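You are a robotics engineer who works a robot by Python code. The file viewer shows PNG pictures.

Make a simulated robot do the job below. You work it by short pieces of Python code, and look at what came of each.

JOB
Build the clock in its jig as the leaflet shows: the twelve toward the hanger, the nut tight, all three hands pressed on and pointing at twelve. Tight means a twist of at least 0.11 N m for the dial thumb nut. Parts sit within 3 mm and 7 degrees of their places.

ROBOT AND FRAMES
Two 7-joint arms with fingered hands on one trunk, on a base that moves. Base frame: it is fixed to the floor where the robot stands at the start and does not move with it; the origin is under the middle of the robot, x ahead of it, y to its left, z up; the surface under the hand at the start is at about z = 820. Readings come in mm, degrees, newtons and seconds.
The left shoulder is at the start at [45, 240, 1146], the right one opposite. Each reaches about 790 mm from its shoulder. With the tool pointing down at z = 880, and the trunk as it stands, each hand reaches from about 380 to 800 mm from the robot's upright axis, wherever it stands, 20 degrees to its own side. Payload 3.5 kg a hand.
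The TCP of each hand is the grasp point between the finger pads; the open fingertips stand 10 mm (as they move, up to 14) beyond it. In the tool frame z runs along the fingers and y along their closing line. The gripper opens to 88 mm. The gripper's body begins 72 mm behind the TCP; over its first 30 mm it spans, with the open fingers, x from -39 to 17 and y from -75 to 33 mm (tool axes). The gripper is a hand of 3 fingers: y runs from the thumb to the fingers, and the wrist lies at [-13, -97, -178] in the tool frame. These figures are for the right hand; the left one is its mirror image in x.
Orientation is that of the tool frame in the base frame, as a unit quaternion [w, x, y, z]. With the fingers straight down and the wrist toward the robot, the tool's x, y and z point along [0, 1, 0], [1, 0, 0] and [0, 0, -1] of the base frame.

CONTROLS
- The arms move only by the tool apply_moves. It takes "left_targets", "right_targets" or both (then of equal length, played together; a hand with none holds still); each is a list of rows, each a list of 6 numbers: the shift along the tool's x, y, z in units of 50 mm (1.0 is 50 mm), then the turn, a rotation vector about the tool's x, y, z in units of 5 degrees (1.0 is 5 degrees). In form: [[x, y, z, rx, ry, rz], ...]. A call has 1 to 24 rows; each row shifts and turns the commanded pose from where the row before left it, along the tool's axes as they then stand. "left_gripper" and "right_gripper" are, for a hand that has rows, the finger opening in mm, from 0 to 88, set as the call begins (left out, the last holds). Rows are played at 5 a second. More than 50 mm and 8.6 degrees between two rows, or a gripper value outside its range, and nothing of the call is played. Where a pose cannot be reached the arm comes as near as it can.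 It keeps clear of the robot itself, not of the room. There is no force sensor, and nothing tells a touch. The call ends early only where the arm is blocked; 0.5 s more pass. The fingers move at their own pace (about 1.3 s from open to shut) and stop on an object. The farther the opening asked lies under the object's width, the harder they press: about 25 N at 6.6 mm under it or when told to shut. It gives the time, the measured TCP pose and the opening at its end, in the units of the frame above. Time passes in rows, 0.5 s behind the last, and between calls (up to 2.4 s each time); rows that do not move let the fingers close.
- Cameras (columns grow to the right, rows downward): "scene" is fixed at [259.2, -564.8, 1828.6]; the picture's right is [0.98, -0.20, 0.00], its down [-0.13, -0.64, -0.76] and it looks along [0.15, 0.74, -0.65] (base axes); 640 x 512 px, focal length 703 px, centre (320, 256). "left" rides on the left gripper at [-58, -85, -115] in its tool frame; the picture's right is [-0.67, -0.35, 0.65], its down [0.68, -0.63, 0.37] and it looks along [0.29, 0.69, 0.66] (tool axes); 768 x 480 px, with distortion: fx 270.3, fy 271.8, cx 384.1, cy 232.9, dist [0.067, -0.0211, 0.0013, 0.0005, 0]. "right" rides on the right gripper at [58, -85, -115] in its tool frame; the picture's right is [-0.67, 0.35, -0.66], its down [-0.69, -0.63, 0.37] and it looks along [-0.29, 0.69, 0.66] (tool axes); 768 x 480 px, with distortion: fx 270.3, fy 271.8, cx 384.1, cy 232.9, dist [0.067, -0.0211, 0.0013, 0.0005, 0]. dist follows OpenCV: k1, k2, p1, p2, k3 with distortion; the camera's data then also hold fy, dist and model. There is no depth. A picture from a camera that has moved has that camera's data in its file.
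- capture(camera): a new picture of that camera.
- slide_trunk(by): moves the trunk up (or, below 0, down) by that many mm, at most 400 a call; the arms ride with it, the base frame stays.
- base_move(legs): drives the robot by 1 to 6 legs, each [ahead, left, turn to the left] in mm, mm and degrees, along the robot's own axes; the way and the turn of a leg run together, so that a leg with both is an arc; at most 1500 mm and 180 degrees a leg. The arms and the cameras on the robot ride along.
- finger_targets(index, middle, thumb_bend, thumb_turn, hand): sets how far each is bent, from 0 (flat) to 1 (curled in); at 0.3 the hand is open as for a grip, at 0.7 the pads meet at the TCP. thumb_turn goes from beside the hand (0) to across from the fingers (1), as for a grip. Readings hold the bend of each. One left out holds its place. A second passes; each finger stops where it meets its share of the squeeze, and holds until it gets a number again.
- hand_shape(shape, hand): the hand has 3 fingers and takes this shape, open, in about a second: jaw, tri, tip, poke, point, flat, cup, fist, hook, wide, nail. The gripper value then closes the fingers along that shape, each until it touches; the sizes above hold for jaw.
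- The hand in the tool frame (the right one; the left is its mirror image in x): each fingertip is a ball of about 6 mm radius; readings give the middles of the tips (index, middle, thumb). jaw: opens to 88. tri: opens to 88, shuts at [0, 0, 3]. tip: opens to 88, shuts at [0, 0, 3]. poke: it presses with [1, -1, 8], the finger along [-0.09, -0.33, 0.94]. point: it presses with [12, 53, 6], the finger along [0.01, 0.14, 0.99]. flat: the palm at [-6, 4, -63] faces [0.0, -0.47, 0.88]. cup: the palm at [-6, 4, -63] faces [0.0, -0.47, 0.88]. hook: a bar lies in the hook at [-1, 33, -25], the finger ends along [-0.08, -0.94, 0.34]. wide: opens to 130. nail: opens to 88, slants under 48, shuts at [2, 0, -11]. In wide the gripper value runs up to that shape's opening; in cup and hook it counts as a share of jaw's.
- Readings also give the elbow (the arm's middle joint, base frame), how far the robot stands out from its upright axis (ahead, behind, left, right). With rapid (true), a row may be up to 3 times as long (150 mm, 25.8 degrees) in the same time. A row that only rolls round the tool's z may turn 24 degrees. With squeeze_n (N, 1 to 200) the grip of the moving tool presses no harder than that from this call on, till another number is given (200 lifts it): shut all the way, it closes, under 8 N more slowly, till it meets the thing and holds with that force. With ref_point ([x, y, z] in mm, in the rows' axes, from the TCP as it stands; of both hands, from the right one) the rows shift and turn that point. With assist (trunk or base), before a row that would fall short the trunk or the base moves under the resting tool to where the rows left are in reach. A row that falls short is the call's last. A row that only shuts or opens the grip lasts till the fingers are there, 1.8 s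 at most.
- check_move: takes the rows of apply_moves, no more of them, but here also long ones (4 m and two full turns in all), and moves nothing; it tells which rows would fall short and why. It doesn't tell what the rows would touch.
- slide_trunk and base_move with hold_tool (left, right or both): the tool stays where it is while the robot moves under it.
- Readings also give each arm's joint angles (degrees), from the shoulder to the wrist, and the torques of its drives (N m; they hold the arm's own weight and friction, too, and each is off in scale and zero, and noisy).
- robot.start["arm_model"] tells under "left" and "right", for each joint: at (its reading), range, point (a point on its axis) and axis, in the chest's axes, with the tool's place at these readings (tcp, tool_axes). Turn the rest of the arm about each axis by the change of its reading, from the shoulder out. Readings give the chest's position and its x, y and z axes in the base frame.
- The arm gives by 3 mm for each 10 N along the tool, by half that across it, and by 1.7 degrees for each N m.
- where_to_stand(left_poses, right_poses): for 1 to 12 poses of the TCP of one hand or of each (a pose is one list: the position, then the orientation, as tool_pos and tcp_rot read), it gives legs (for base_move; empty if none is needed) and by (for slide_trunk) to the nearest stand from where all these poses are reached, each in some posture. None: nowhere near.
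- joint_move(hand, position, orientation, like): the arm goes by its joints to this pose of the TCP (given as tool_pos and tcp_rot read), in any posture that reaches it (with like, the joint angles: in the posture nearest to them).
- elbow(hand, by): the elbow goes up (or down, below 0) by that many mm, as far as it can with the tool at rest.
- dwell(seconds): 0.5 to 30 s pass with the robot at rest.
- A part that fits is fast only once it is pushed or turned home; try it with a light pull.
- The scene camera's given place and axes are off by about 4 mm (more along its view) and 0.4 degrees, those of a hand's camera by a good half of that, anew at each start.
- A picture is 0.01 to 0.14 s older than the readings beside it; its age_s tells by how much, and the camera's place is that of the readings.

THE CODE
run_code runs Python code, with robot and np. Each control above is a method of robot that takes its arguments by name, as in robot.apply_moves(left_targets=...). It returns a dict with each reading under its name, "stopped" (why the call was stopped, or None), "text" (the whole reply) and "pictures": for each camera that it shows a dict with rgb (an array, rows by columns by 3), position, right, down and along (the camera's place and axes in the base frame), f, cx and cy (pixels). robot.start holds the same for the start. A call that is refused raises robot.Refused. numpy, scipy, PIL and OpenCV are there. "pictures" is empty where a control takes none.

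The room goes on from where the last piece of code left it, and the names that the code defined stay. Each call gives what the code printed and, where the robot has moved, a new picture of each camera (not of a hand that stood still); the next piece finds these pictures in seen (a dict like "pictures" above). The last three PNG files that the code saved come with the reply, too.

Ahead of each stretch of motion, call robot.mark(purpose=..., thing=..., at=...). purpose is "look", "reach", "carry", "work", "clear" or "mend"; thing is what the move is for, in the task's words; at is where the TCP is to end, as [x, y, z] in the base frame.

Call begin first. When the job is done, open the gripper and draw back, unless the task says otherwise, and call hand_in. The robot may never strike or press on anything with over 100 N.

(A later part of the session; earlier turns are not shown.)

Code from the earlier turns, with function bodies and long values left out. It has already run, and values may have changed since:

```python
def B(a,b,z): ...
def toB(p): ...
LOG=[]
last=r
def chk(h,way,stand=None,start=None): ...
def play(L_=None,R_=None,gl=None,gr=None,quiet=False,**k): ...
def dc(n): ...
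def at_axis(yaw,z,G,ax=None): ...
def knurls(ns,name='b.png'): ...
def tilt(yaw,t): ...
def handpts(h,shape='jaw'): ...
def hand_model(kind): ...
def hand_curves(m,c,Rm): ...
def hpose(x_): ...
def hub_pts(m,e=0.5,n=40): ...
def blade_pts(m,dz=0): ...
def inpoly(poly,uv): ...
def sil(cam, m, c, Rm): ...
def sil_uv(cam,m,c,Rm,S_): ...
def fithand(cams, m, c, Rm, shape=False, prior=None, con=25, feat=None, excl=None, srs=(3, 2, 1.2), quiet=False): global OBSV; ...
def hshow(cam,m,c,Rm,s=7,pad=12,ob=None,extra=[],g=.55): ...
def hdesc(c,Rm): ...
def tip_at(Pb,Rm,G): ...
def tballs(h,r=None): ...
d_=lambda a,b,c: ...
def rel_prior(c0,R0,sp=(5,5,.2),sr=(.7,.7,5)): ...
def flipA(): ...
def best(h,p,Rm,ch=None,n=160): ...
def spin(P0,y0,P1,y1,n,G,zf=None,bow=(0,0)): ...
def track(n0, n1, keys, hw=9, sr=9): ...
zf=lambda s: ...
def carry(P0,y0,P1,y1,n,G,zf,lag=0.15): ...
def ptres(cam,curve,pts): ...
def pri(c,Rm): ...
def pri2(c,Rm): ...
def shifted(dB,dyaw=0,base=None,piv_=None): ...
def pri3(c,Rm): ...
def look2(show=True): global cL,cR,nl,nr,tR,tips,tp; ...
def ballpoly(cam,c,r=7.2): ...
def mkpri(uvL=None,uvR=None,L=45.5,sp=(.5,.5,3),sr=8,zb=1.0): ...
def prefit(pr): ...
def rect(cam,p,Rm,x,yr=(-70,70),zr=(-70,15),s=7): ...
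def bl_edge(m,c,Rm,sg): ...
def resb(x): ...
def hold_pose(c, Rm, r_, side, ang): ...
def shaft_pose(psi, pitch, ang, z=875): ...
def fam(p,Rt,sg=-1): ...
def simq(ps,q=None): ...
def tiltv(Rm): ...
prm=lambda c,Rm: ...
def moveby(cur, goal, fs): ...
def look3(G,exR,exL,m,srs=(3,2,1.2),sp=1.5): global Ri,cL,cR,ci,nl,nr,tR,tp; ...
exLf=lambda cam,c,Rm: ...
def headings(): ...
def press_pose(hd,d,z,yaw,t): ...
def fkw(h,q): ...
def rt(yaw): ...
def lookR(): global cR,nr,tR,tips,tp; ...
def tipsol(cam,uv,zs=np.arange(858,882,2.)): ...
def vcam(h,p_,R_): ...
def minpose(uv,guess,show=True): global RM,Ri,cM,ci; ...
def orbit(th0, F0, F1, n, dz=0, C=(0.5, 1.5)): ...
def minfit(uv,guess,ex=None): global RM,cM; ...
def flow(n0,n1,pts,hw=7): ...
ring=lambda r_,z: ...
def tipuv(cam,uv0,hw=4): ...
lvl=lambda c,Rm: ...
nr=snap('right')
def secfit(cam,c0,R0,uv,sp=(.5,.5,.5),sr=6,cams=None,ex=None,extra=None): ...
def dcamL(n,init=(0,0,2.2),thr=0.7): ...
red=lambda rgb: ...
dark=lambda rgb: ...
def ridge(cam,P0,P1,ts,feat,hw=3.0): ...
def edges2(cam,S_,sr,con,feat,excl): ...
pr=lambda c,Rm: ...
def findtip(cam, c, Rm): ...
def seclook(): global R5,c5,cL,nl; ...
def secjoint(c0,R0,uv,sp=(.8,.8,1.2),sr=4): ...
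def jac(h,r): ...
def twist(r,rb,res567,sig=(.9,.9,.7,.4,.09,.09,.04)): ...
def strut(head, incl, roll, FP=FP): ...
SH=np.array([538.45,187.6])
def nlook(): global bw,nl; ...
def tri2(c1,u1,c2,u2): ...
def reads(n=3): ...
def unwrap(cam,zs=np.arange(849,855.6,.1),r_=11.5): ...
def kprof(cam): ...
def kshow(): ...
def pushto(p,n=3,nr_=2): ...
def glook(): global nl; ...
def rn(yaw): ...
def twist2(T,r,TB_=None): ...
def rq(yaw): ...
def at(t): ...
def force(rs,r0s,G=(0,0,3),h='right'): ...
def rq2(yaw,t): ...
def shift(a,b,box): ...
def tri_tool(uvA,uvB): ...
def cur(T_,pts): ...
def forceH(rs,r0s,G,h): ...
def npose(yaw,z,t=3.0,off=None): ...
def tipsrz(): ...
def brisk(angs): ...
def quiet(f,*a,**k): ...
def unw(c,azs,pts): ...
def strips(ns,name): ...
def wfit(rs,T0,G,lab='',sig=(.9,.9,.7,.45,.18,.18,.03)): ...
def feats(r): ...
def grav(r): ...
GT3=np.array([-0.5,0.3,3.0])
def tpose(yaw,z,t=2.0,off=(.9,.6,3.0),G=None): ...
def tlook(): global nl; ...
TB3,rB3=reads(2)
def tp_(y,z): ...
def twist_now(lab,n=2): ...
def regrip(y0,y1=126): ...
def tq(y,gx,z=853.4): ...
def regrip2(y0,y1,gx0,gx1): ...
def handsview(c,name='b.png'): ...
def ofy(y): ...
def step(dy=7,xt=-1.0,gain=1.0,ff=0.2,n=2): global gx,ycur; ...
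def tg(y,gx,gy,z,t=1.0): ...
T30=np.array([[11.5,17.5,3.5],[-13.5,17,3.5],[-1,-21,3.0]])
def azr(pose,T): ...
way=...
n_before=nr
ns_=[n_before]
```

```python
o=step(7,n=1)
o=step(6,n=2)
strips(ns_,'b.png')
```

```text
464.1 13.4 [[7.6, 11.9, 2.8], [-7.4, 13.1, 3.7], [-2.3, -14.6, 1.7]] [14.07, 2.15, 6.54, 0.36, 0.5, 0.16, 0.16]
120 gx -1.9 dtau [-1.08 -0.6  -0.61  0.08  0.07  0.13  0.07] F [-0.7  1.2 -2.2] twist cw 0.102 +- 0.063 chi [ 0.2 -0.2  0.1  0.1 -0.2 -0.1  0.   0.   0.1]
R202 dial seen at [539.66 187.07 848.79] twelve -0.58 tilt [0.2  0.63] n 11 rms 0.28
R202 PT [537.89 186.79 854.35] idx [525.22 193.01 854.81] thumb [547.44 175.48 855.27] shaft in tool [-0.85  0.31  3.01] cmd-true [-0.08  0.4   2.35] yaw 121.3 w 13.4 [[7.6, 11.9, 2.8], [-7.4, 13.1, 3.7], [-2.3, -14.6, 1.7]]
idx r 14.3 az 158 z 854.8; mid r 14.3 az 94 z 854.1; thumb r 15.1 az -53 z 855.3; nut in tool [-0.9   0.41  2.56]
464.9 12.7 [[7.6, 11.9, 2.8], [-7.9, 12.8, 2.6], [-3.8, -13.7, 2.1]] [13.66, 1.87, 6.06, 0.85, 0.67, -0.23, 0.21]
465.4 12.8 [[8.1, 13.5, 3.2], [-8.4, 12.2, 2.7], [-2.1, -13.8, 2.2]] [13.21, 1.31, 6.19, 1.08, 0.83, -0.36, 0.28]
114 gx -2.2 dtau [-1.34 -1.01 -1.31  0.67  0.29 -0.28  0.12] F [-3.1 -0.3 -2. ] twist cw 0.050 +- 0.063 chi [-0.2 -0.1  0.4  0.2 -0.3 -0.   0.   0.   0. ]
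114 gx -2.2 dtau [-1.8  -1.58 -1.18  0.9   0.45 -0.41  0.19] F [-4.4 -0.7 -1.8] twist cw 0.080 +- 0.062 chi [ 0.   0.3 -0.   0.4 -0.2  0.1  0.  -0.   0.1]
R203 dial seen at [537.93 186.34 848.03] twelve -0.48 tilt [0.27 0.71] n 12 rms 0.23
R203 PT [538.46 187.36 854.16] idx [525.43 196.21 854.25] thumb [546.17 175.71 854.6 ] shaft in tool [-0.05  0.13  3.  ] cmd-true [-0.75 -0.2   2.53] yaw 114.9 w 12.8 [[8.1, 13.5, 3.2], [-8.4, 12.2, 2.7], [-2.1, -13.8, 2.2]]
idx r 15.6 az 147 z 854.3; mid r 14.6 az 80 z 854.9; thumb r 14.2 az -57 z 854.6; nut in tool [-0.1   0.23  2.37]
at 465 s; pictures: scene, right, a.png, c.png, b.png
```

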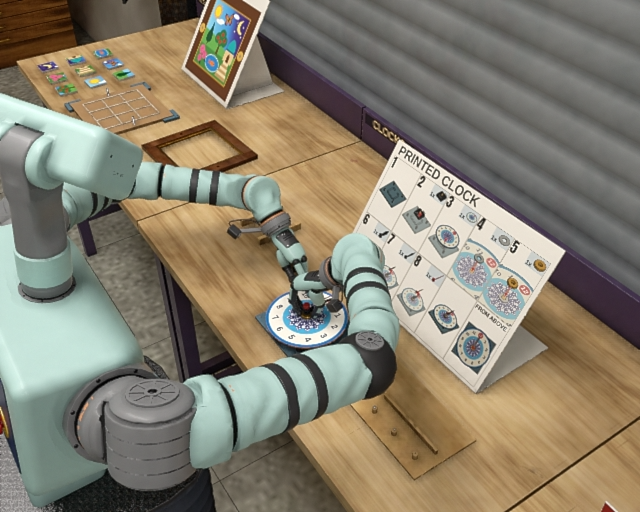

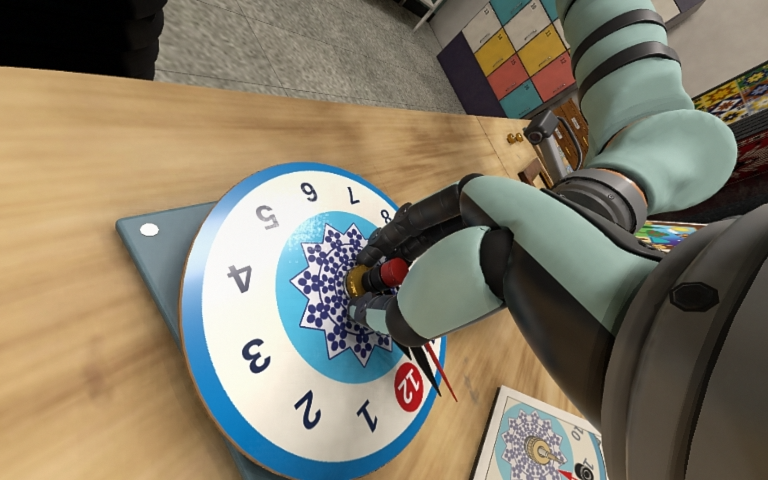

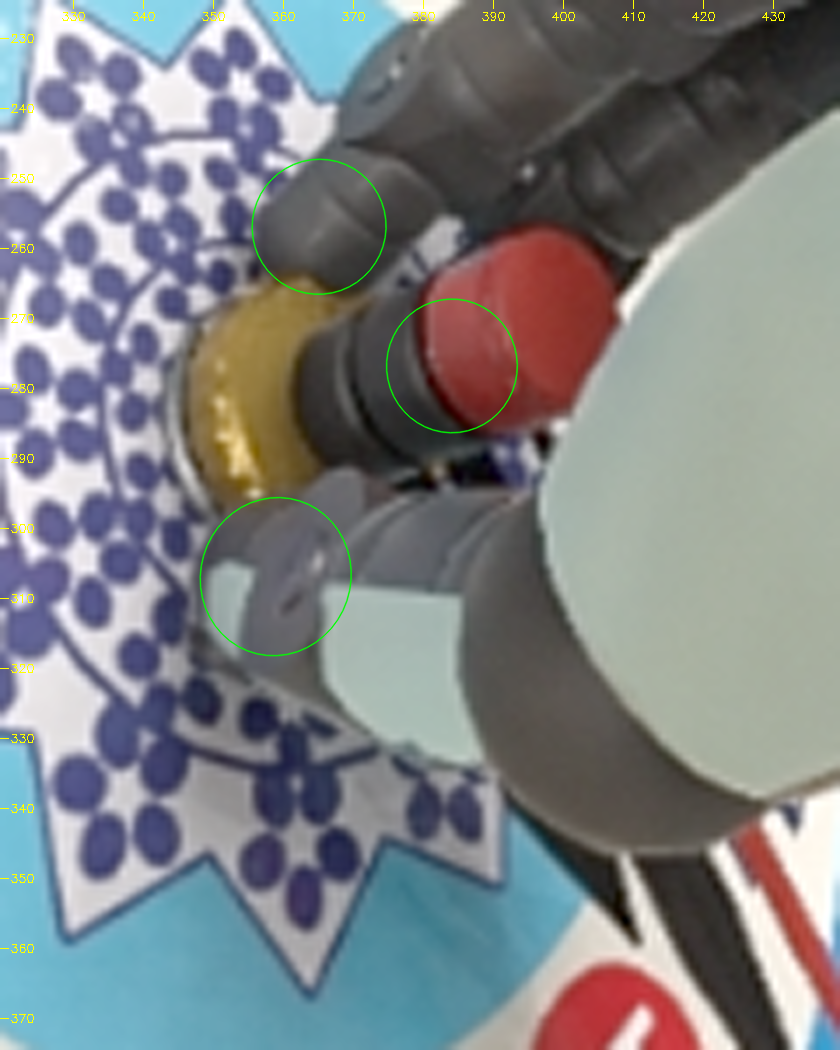

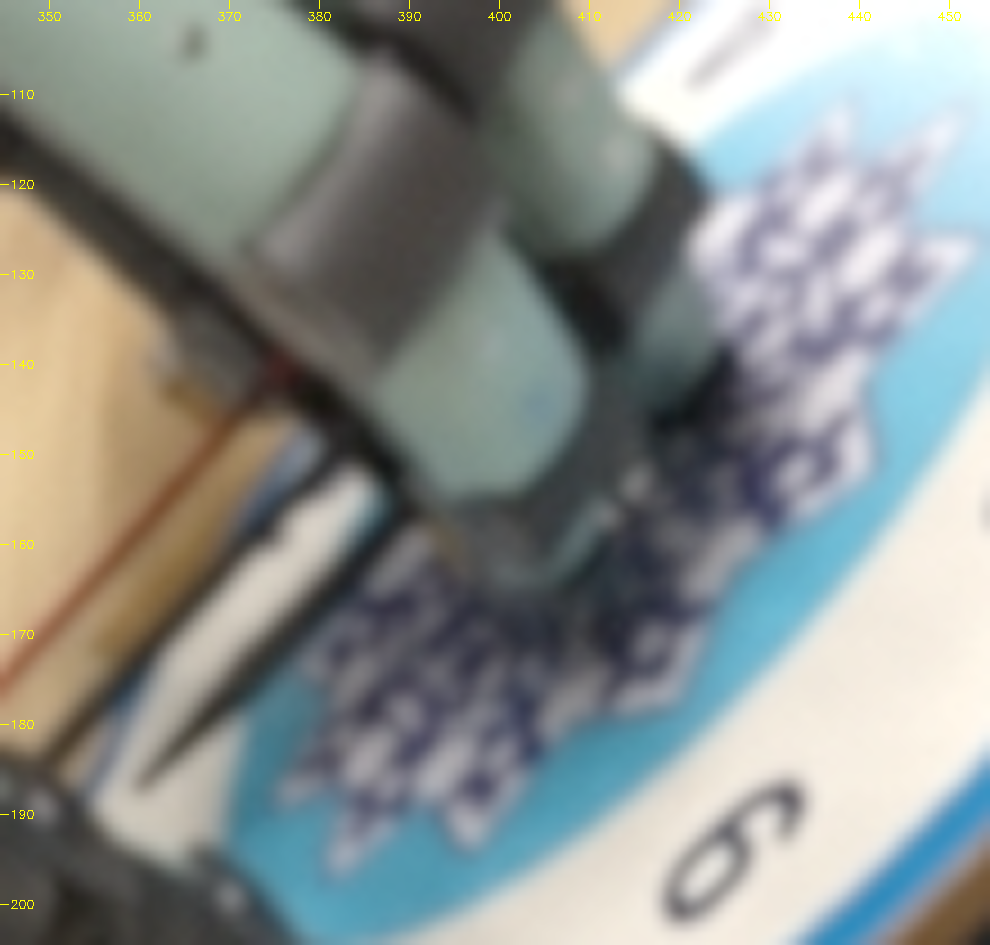

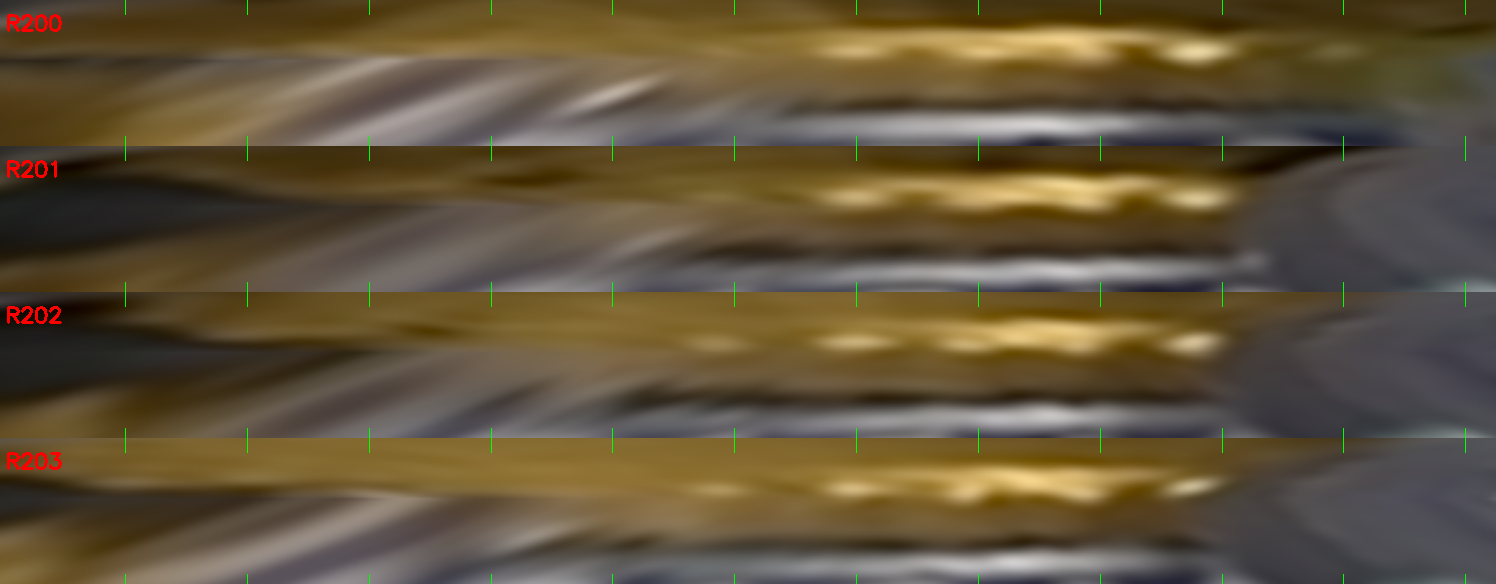

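```python
o=step(5,n=2)
strips(ns_[1:],'b.png')
```

```text
466.3 13.2 [[7.3, 12.3, 2.8], [-8.7, 12.3, 2.2], [1.5, -13.9, 2.0]] [13.02, 3.21, 6.19, 0.85, 0.41, -0.25, 0.18]
466.8 13.1 [[4.8, 8.1, 1.4], [-7.1, 8.3, 1.7], [10.0, 3.2, -5.1]] [14.24, 8.55, 6.66, -3.19, -0.91, -0.86, -0.06]
109 gx -3.3 dtau [-1.85  0.25 -1.31  0.72  0.06 -0.31  0.1 ] F [-2.3 -1.  -2.2] twist cw 0.048 +- 0.062 chi [ 0.3 -0.8  0.1 -0.6  0.1 -0.4  0.   0.1 -0. ]
109 gx -3.3 dtau [-0.61  5.58 -0.84 -3.32 -1.26 -0.92 -0.15] F [ 5.1 -8.   0.2] twist cw 0.012 +- 0.062 chi [ 0.7 -0.1 -0.2  0.8 -0.7  0.   0.1  0.1  0.2]
R204 dial seen at [539.2  185.96 850.32] twelve 0.41 tilt [1.09 0.17] n 12 rms 0.23
R204 PT [532.39 190.53 853.18] idx [525.15 196.54 854.83] thumb [521.8  190.05 861.15] shaft in tool [-4.71 -4.87  3.  ] cmd-true [ 4.41 -3.62  3.51] yaw 109.4 w 13.1 [[4.8, 8.1, 1.4], [-7.1, 8.3, 1.7], [10.0, 3.2, -5.1]]
idx r 16.0 az 146 z 854.8; mid r 13.3 az 99 z 854.7; thumb r 16.8 az 172 z 861.1; nut in tool [-4.77 -4.75  1.39]
at 467 s; pictures: scene, right, a.png, c.png, b.png
```

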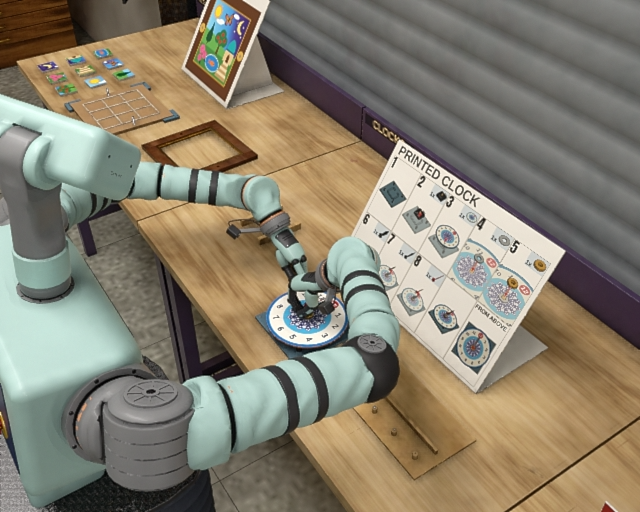

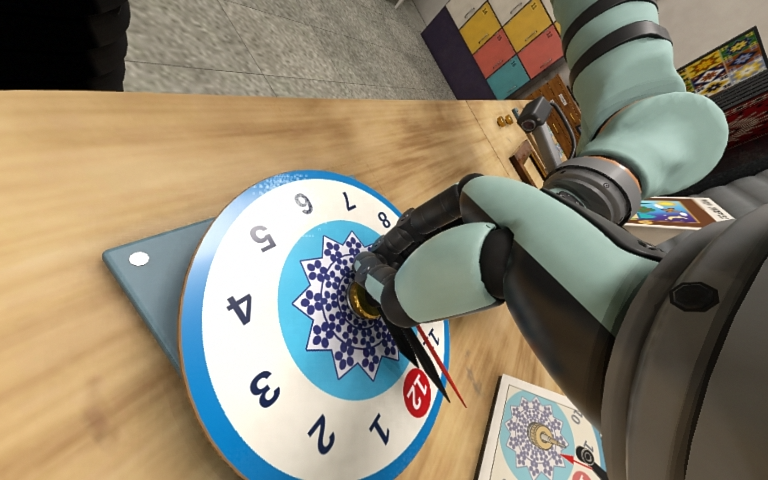

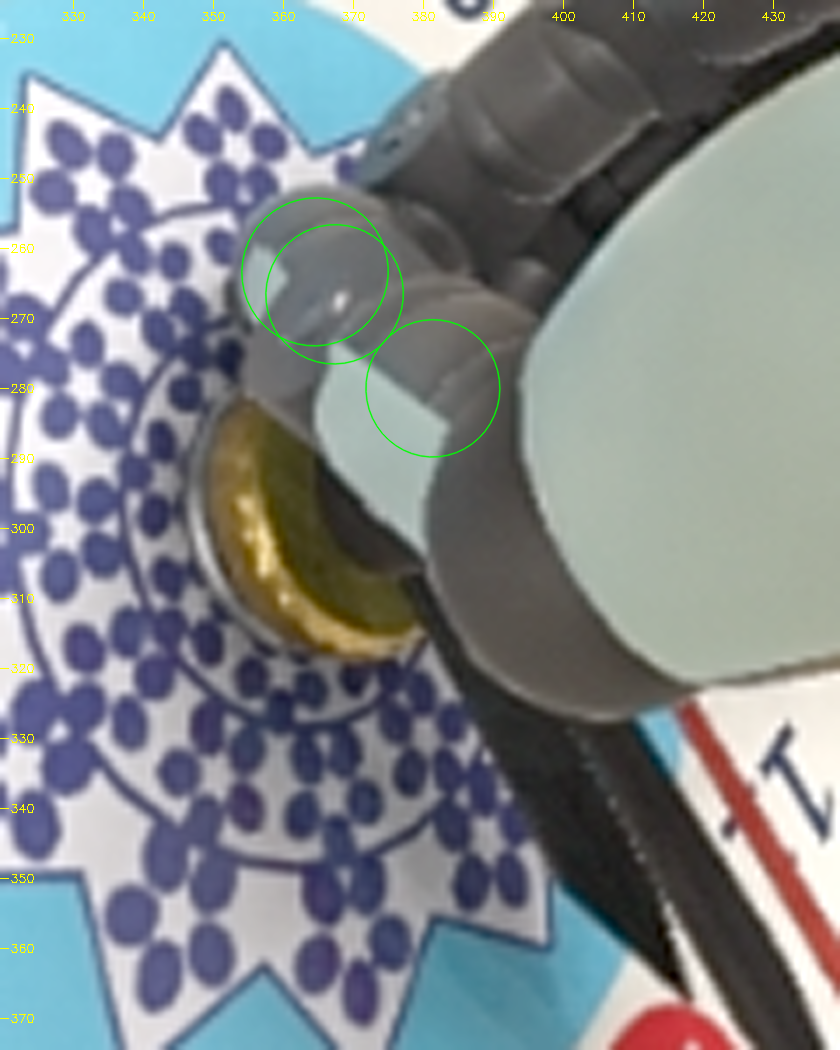

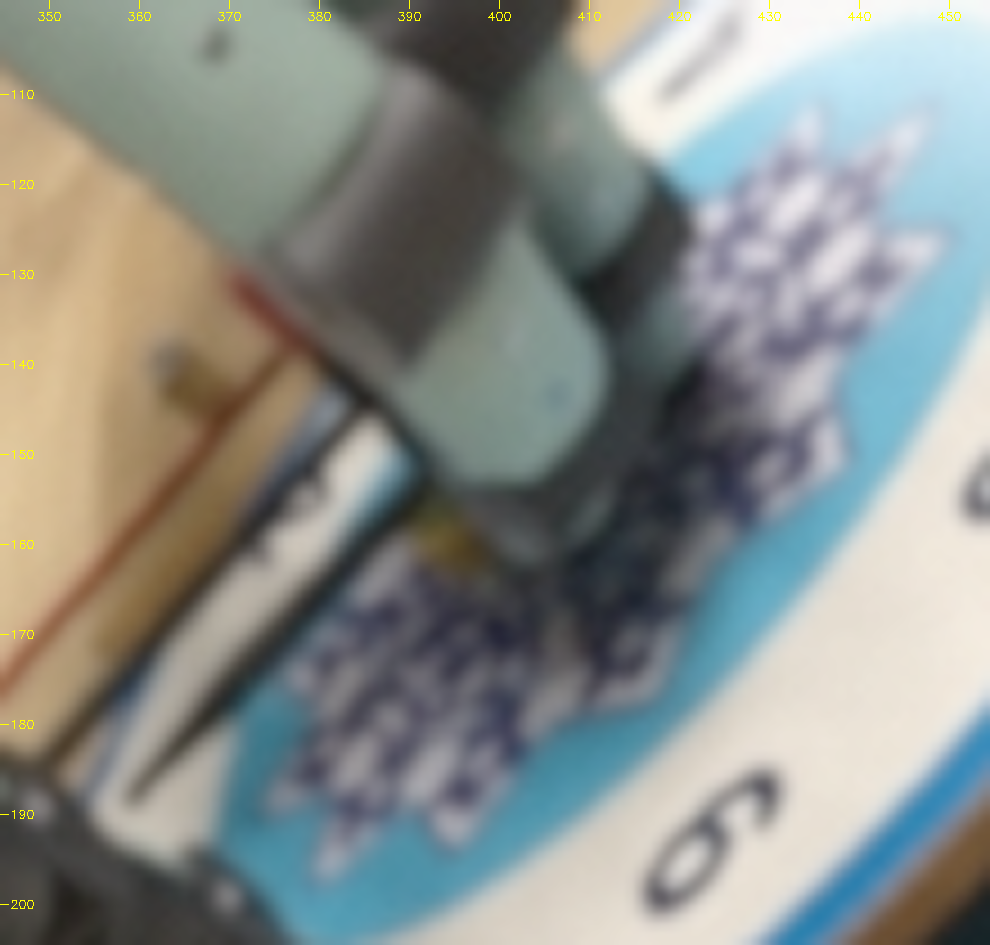

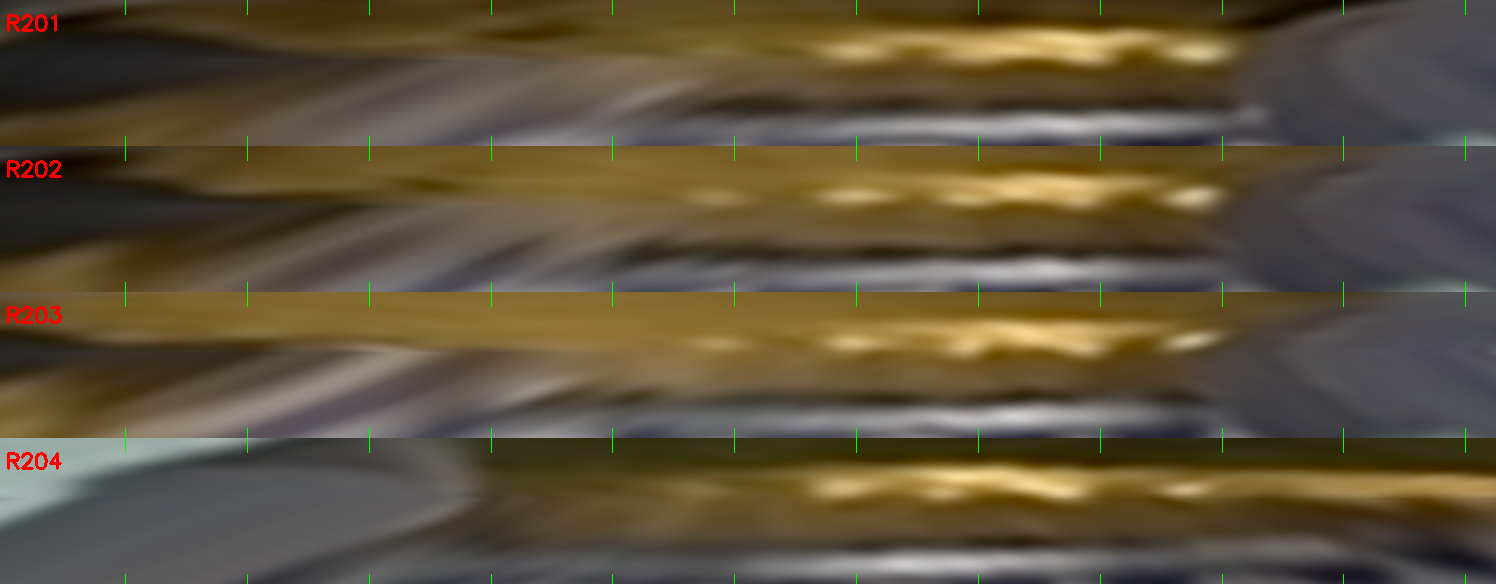

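```python
for x in LOG:
    if x['t']>440 and 'right_fingertips' in x:
        p=np.array(x['right_tool_pos']);print(x['t'],toB(p).round(1),x['right_gripper_width'],x['right_bend'],x['right_fingertips'],x['right_joint torques'])
```

```text
442.1 [536.9 182.4 859. ] 24.2 [0.59, 0.59, 0.59, 1.0] [[7.3, 18.0, 3.4], [-6.6, 17.5, 2.8], [0.5, -19.5, 2.3]] [14.68, 2.7, 6.15, -0.08, 0.41, -0.02, 0.08]
444.4 [534.5 182.7 861.7] 9.9 [0.71, 0.65, 0.67, 1.0] [[7.0, 4.6, 1.6], [-8.4, 12.9, 2.2], [1.9, -3.8, 0.9]] [12.23, 3.17, 3.9, -1.65, -1.01, 0.4, -0.12]
444.9 [534.5 182.7 861.7] 9.8 [0.71, 0.65, 0.67, 1.0] [[7.0, 4.6, 1.6], [-8.4, 12.9, 2.2], [1.9, -3.8, 0.9]] [12.04, 3.16, 4.45, -1.52, -1.07, 0.34, -0.06]
446.8 [531.4 187.4 865.3] 34.7 [0.56, 0.57, 0.5, 1.0] [[7.3, 21.2, 2.2], [-6.8, 21.0, 3.4], [3.1, -15.0, 1.2]] [11.8, 10.99, 3.02, -5.38, -3.44, -0.81, -0.53]
448.3 [537.1 184.1 868. ] 30.9 [0.56, 0.57, 0.56, 1.0] [[7.3, 21.2, 2.2], [-6.8, 21.0, 3.4], [-0.1, -21.1, 2.3]] [14.68, 2.95, 6.62, -0.01, 0.44, -0.04, 0.08]
449.5 [538.1 186.1 857.8] 27.1 [0.58, 0.57, 0.58, 1.0] [[7.0, 18.3, 2.4], [-7.4, 20.0, 3.1], [-0.5, -19.9, 3.0]] [15.27, 2.86, 6.46, 0.19, 0.39, -0.12, 0.12]
451.4 [538.9 186.5 858.3] 13.2 [0.63, 0.64, 0.62, 1.0] [[9.2, 12.4, 4.3], [-7.4, 13.1, 3.7], [0.5, -14.7, 2.1]] [13.71, 2.0, 6.05, 0.39, 0.14, -0.06, -0.03]
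452.3 [537.9 186.1 857.5] 12.6 [0.64, 0.63, 0.62, 1.0] [[7.8, 11.8, 3.6], [-7.4, 13.1, 3.7], [-1.3, -14.1, 2.5]] [14.53, 2.7, 6.53, 0.8, 0.35, -0.14, 0.11]
453.2 [538.1 185.9 857.5] 12.6 [0.64, 0.63, 0.63, 1.0] [[7.7, 12.2, 4.6], [-7.4, 13.0, 3.6], [-1.8, -14.9, 1.7]] [14.21, 4.38, 6.95, -0.61, 0.01, -0.01, -0.02]
454.0 [538.1 186.1 857.3] 11.7 [0.64, 0.63, 0.63, 1.0] [[7.7, 12.2, 4.6], [-7.5, 12.4, 3.4], [-0.8, -14.2, 1.8]] [13.37, 3.16, 6.47, -0.48, 0.0, 0.01, 0.16]
454.7 [537.9 186.2 857.5] 11.7 [0.64, 0.63, 0.63, 1.0] [[7.7, 12.2, 4.6], [-7.5, 12.4, 3.4], [-0.8, -14.2, 1.8]] [14.41, 3.92, 6.92, -0.17, 0.12, 0.05, 0.16]
455.5 [537.6 186.2 857.5] 11.7 [0.64, 0.63, 0.63, 1.0] [[7.7, 12.2, 4.6], [-7.3, 14.3, 4.4], [-2.4, -13.4, 2.6]] [14.35, 4.52, 7.3, -0.73, -0.01, 0.14, 0.16]
456.0 [537.6 186.1 857.5] 12.0 [0.64, 0.63, 0.63, 1.0] [[7.7, 12.2, 4.6], [-8.3, 14.1, 2.4], [-1.5, -14.3, 2.7]] [14.0, 4.07, 7.57, -0.51, 0.15, 0.16, 0.15]
456.8 [535.6 192.5 858.9] 8.3 [0.71, 0.69, 0.73, 0.96] [[6.3, 6.7, 1.8], [-7.7, 9.4, 2.1], [10.9, 3.0, -2.7]] [14.24, 10.04, 6.16, -4.44, -1.23, -0.99, -0.22]
457.3 [535.8 192.2 858. ] 9.1 [0.7, 0.67, 0.77, 0.96] [[6.1, 6.7, 1.7], [-7.9, 10.4, 2.8], [9.4, 1.9, -2.8]] [14.08, 10.11, 5.6, -4.87, -1.37, -1.13, -0.3]
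459.0 [527.  190.6 870.8] 7.5 [0.67, 0.67, 0.67, 1.0] [[7.0, 9.2, 2.7], [-8.6, 8.4, 2.9], [-1.0, -11.4, 2.7]] [13.75, 2.69, 8.27, -0.64, 0.28, 0.11, 0.06]
461.1 [538.6 187.2 859.9] 27.9 [0.57, 0.57, 0.58, 1.0] [[6.6, 21.4, 2.1], [-8.1, 20.5, 3.9], [-0.3, -20.5, 3.0]] [15.51, 3.38, 6.53, 0.41, 0.32, 0.06, 0.1]
462.8 [540.1 185.2 857.8] 13.5 [0.64, 0.64, 0.62, 1.0] [[7.6, 11.9, 2.8], [-7.7, 13.2, 3.0], [-0.8, -13.7, 2.0]] [14.79, 2.66, 6.52, 0.27, 0.36, -0.04, 0.1]
463.3 [540.2 185.3 857.8] 13.3 [0.64, 0.64, 0.62, 1.0] [[7.6, 11.9, 2.8], [-7.7, 13.2, 3.0], [-0.8, -13.7, 2.0]] [14.73, 3.08, 6.02, -0.07, 0.32, -0.14, 0.08]
464.1 [538.  185.9 858.2] 13.4 [0.65, 0.64, 0.62, 1.0] [[7.6, 11.9, 2.8], [-7.4, 13.1, 3.7], [-2.3, -14.6, 1.7]] [14.07, 2.15, 6.54, 0.36, 0.5, 0.16, 0.16]
464.9 [538.3 186.1 857.9] 12.7 [0.64, 0.64, 0.62, 1.0] [[7.6, 11.9, 2.8], [-7.9, 12.8, 2.6], [-3.8, -13.7, 2.1]] [13.66, 1.87, 6.06, 0.85, 0.67, -0.23, 0.21]
465.4 [539.8 186.3 858.4] 12.8 [0.64, 0.65, 0.62, 1.0] [[8.1, 13.5, 3.2], [-8.4, 12.2, 2.7], [-2.1, -13.8, 2.2]] [13.21, 1.31, 6.19, 1.08, 0.83, -0.36, 0.28]
466.3 [538.2 185.4 858.5] 13.2 [0.64, 0.65, 0.63, 1.0] [[7.3, 12.3, 2.8], [-8.7, 12.3, 2.2], [1.5, -13.9, 2.0]] [13.02, 3.21, 6.19, 0.85, 0.41, -0.25, 0.18]
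466.8 [533.2 189.9 858.2] 13.1 [0.7, 0.69, 0.77, 0.97] [[4.8, 8.1, 1.4], [-7.1, 8.3, 1.7], [10.0, 3.2, -5.1]] [14.24, 8.55, 6.66, -3.19, -0.91, -0.86, -0.06]
at 467 s; pictures: none, as the robot has not moved
```

```python
robot.mark(purpose="mend",thing="dial thumb nut",at=[float(v) for v in tg(109,-13,-4,864)[0]])
play(R_=[tg(109,-6.5,-4,856.5),tg(109,-10.5,-4.5,860.5),tg(109,-13,-4,864),tg(109,-13,-4,864)],gr=15,quiet=True)
wfit([last],TB3.mean(0)+grav(last)-grav(rB3),GT3,'freed');print(last['right_fingertips'],last['right_gripper_width'])
o=tlook();ns_.append(nr);strips(ns_[-4:],'b.png')
```

```text
freed dtau [ 0.08 -0.12  0.05 -0.11  0.04 -0.02 -0.03] F [0.1 0.  0.1] twist cw -0.031 +- 0.062 chi [ 0.   0.1  0.   0.3 -0.2  0.1  0.  -0.   0. ]
[[7.0, 12.9, 3.1], [-6.9, 14.1, 2.9], [-1.1, -15.9, 1.8]] 17.0
R205 dial seen at [538.96 185.85 849.42] twelve 0.41 tilt [0.14 0.6 ] n 12 rms 0.20
R205 PT [526.04 188.31 863.21] idx [515.23 198.24 863.45] thumb [532.24 173.6  863.94] shaft in tool [-11.48  -4.79   2.92] cmd-true [ 0.12 -0.47  4.17] yaw 108.9 w 17.0 [[7.0, 12.9, 3.1], [-6.9, 14.1, 2.9], [-1.1, -15.9, 1.8]]
idx r 25.5 az 155 z 863.4; mid r 19.3 az 123 z 863.8; thumb r 15.3 az -114 z 863.9; nut in tool [-11.47  -4.94  11.33]
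at 468 s; pictures: scene, right, left, a.png, c.png, b.png
```

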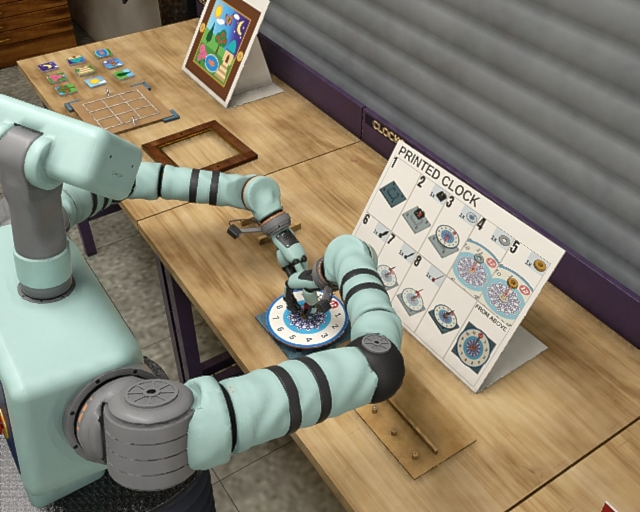

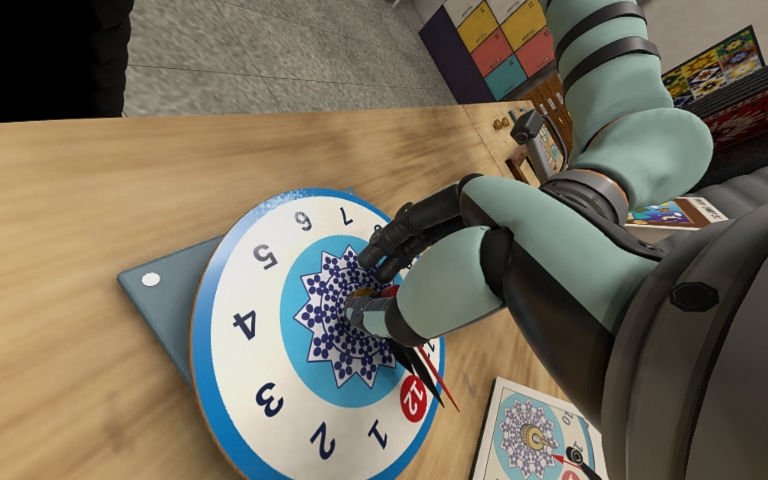

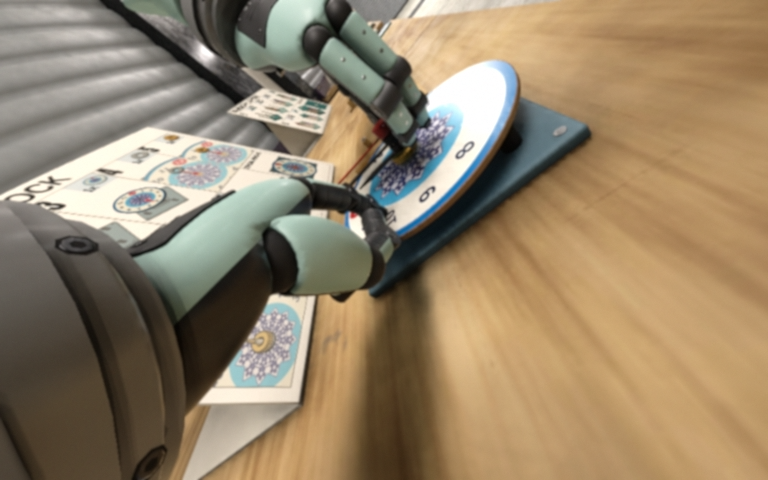

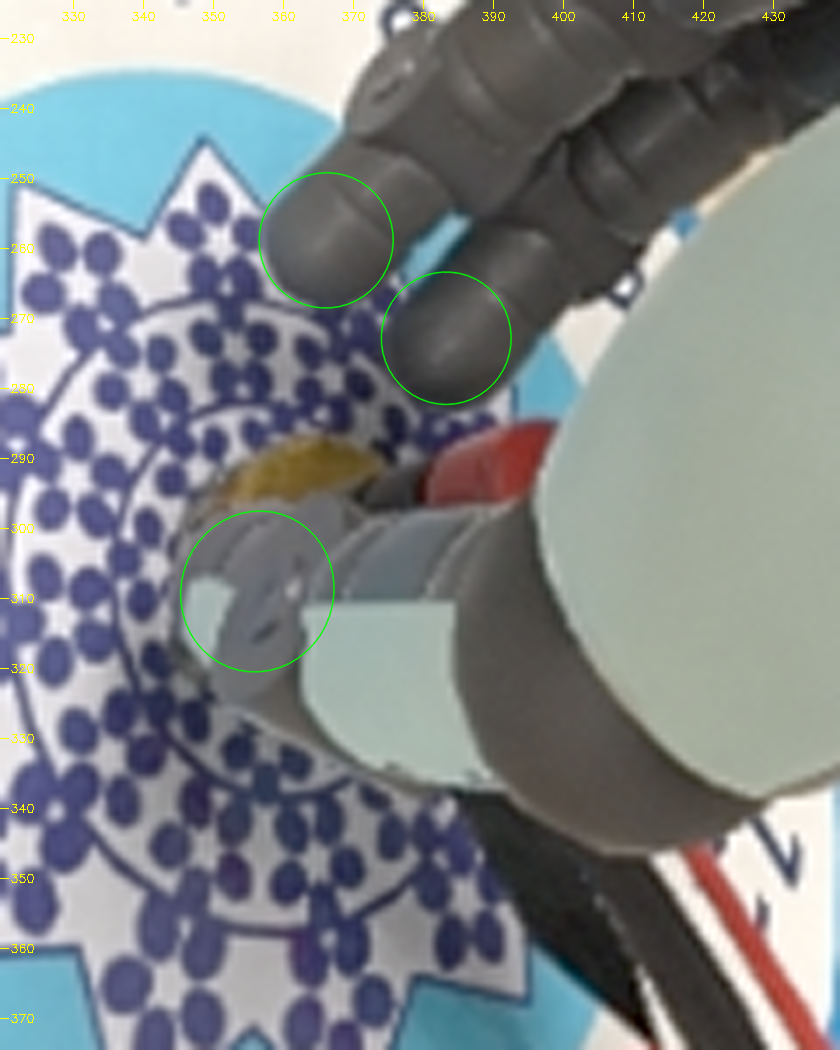

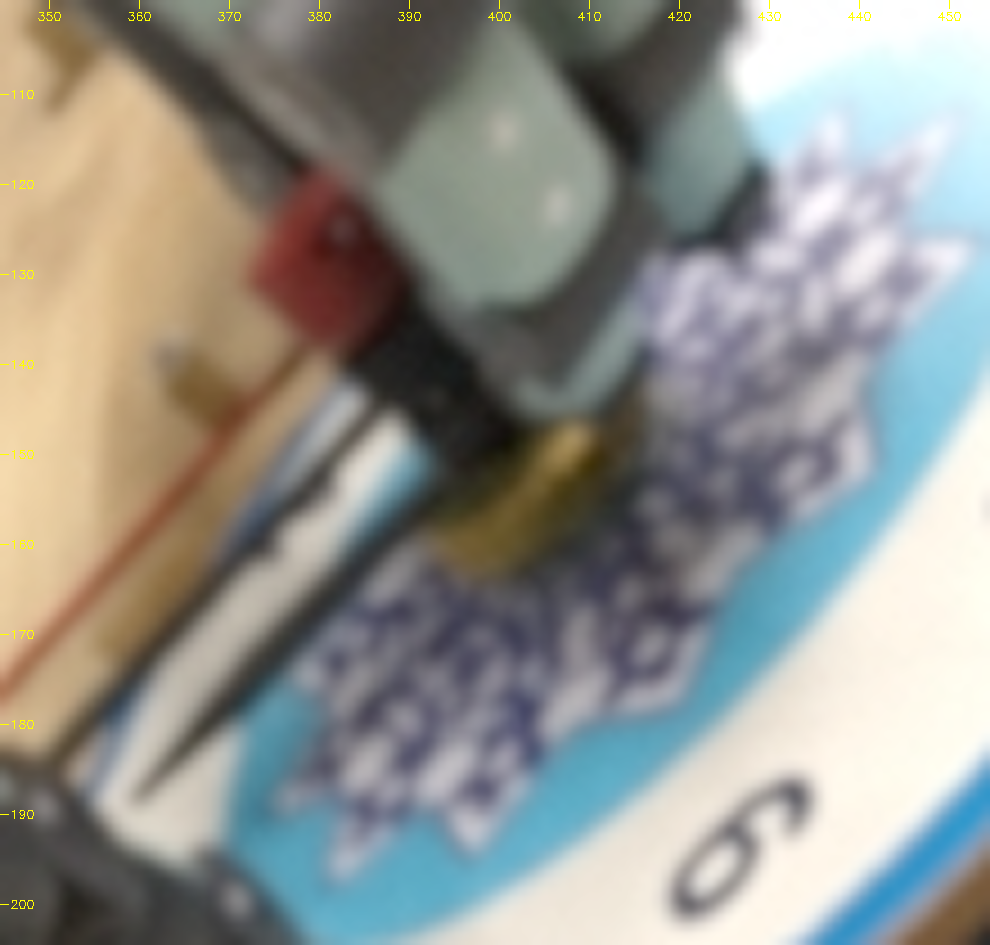

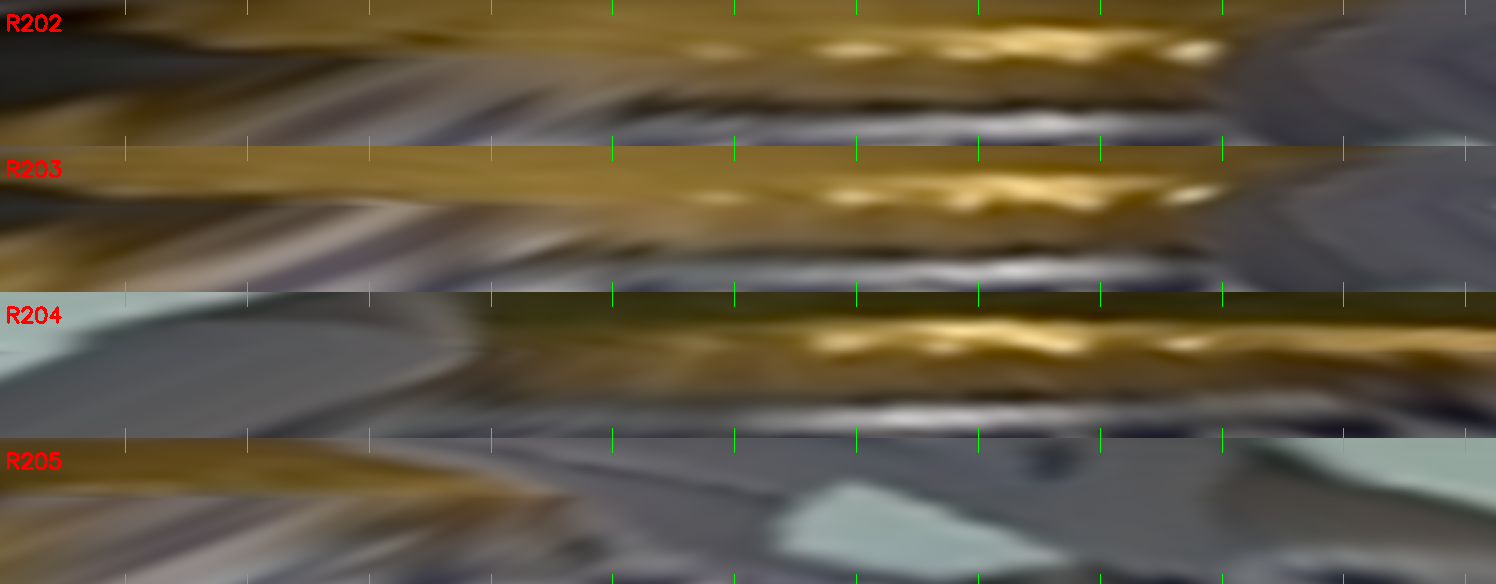

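```python
robot.mark(purpose="mend",thing="dial thumb nut",at=[float(v) for v in tq(127,-.5,852.6)[0]])
way=[tg(110,-12.5,-4,864),tg(114,-8,-2.2,863.5),tg(119,-3.5,-.7,862.5),tg(124,-.8,.3,860),tq(127,-.5,857),tq(127,-.5,854.4),tq(127,-.5,853.2),tq(127,-.5,852.6)]
play(R_=way,gr=29,quiet=True)
wfit([last],TB3.mean(0)+grav(last)-grav(rB3),GT3,'open');print(last['right_fingertips'],last['right_gripper_width'])
o=tlook();n_before=nr;strips(['R200','R203',nr],'b.png')
```

```text
open dtau [-1.96 -0.8  -1.89 -0.26 -0.3  -0.08 -0.05] F [-0.3  1.1 -5.4] twist cw -0.001 +- 0.064 chi [-0.2 -0.1  0.6  0.3 -0.4 -0.   0.   0.   0.1]
[[6.8, 19.5, 3.2], [-7.4, 20.9, 3.1], [-0.7, -20.5, 2.2]] 29.6
R206 dial seen at [539.18 185.86 848.99] twelve 0.42 tilt [0.13 0.28] n 9 rms 0.18
R206 PT [538.49 189.15 854.2 ] idx [521.37 200.7  854.39] thumb [551.33 173.14 854.56] shaft in tool [ 1.02 -1.3   2.97] cmd-true [ 0.2  -1.19  1.69] yaw 126.8 w 29.6 [[6.8, 19.5, 3.2], [-7.4, 20.9, 3.1], [-0.7, -20.5, 2.2]]
idx r 21.5 az 143 z 854.4; mid r 23.6 az 106 z 854.6; thumb r 19.4 az -48 z 854.6; nut in tool [ 0.96 -1.21  2.37]
at 470 s; pictures: scene, right, a.png, c.png, b.png
```

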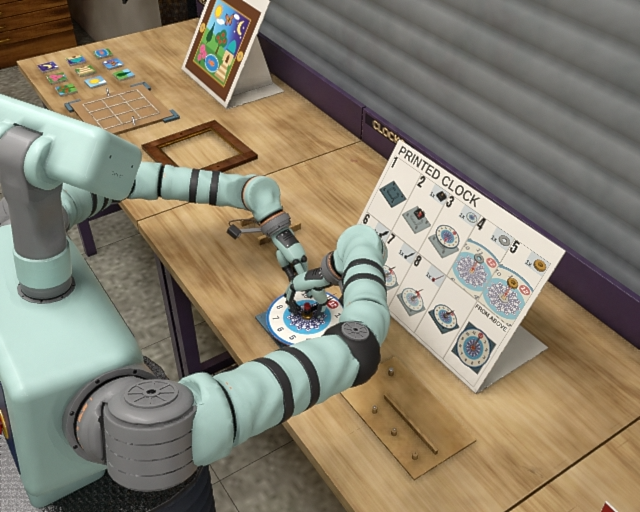

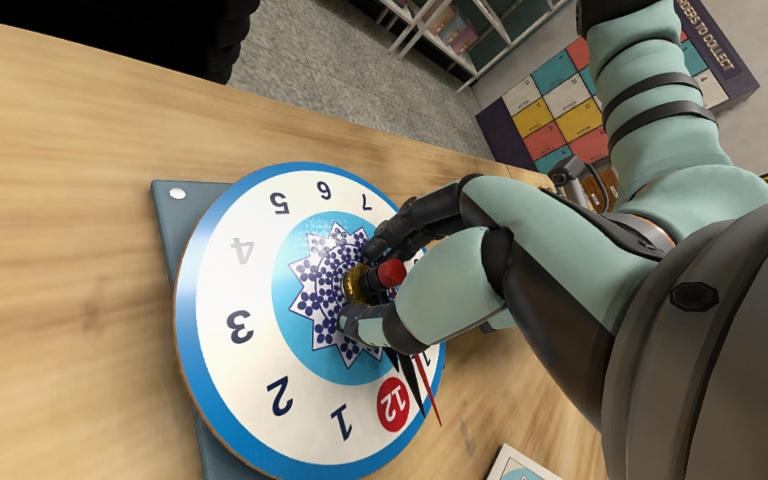

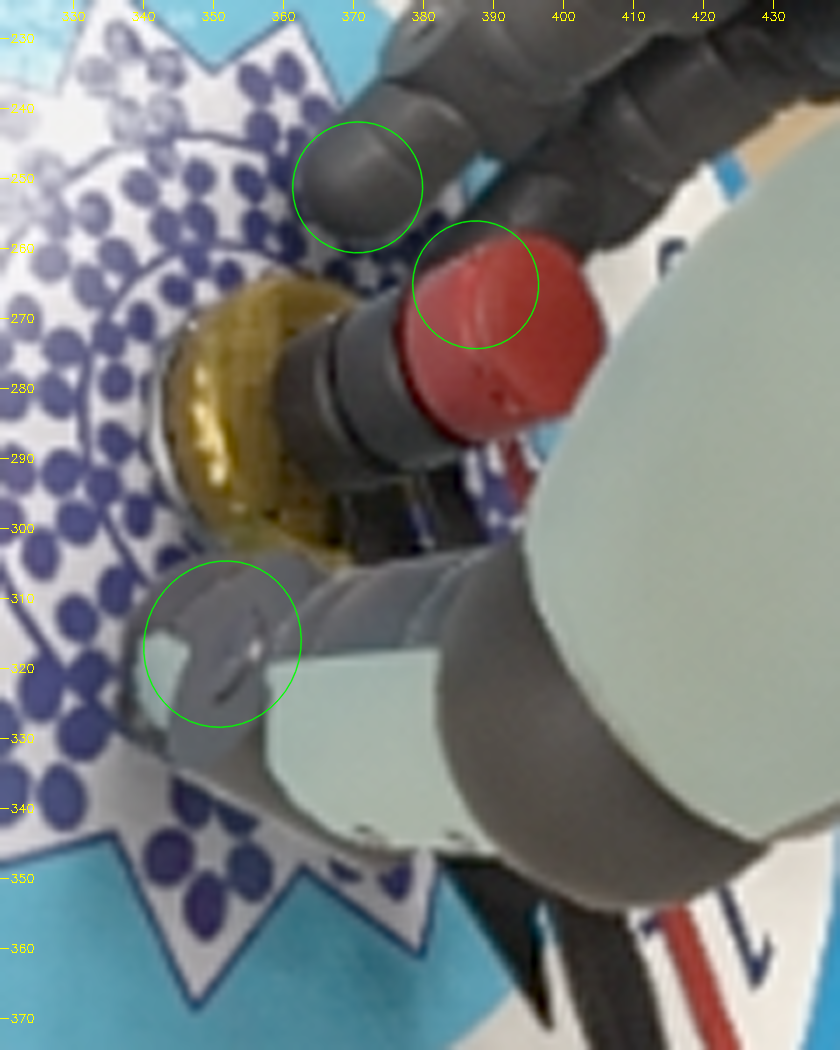

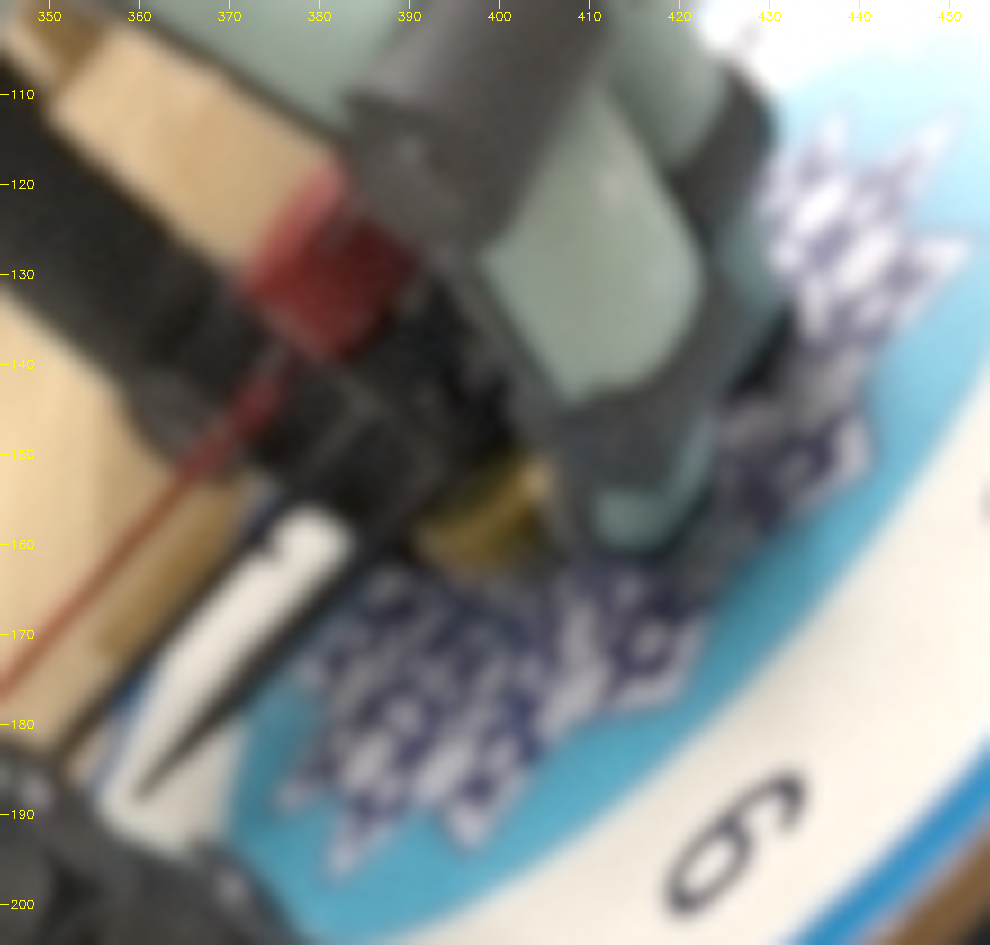

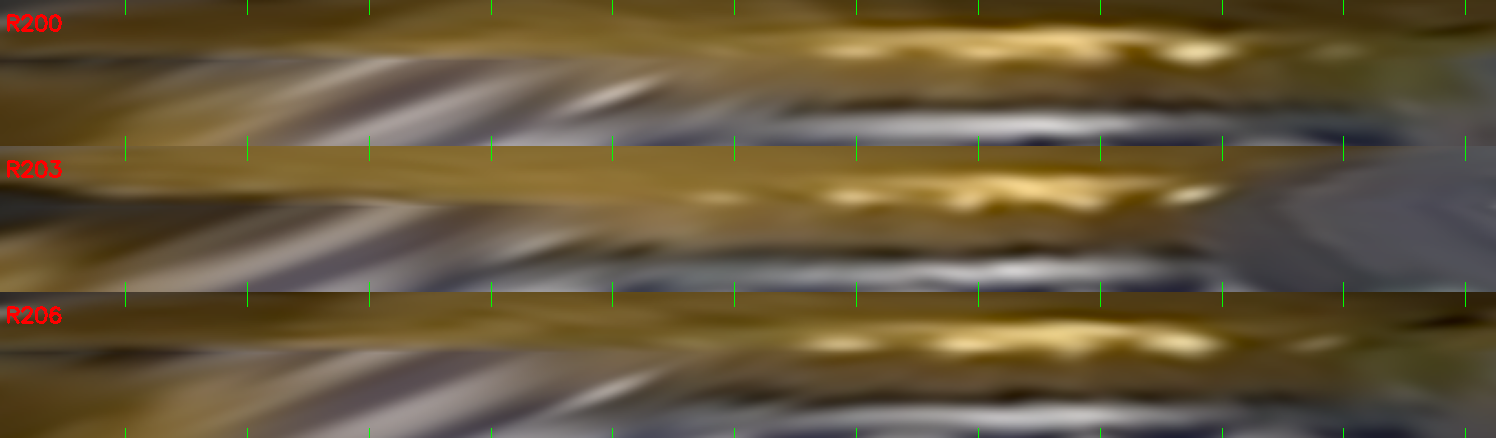

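```python
play(R_=[tq(127,-1.0,853.6),tq(127,-1.2,853.6),tq(127,-1.2,853.3),tq(127,-1.2,853.3)],gr=6.3,quiet=True)
ycur=127;gx=-1.2;ns_=[n_before]
twist_now('closed',1);o=tlook();ns_.append(nr)
```

```text
471.0 17.4 [[7.8, 13.5, 1.9], [-7.5, 12.6, 1.9], [0.3, -13.2, 2.1]] [13.91, 0.97, 6.33, 1.15, 0.93, 0.26, 0.09]
closed dtau [-1.39 -1.71 -0.55  0.86  0.47  0.25  0.  ] F [-2.2  2.8 -2.4] twist cw -0.014 +- 0.064 chi [ 0.4 -0.6  0.3  0.2 -0.5 -0.2  0.1  0.1  0.1]
R207 dial seen at [538.63 184.34 847.8 ] twelve -0.50 tilt [0.21 0.88] n 10 rms 0.22
R207 PT [539.62 187.23 853.57] idx [525.22 193.12 854.98] thumb [547.45 176.57 854.08] shaft in tool [0.77 0.93 3.02] cmd-true [-1.49  0.34  3.02] yaw 127.6 w 17.4 [[7.8, 13.5, 1.9], [-7.5, 12.6, 1.9], [0.3, -13.2, 2.1]]
idx r 14.3 az 157 z 855.0; mid r 14.2 az 92 z 855.1; thumb r 14.2 az -51 z 854.1; nut in tool [0.69 1.04 1.8 ]
at 471 s; pictures: scene, right, left, a.png, c.png
```

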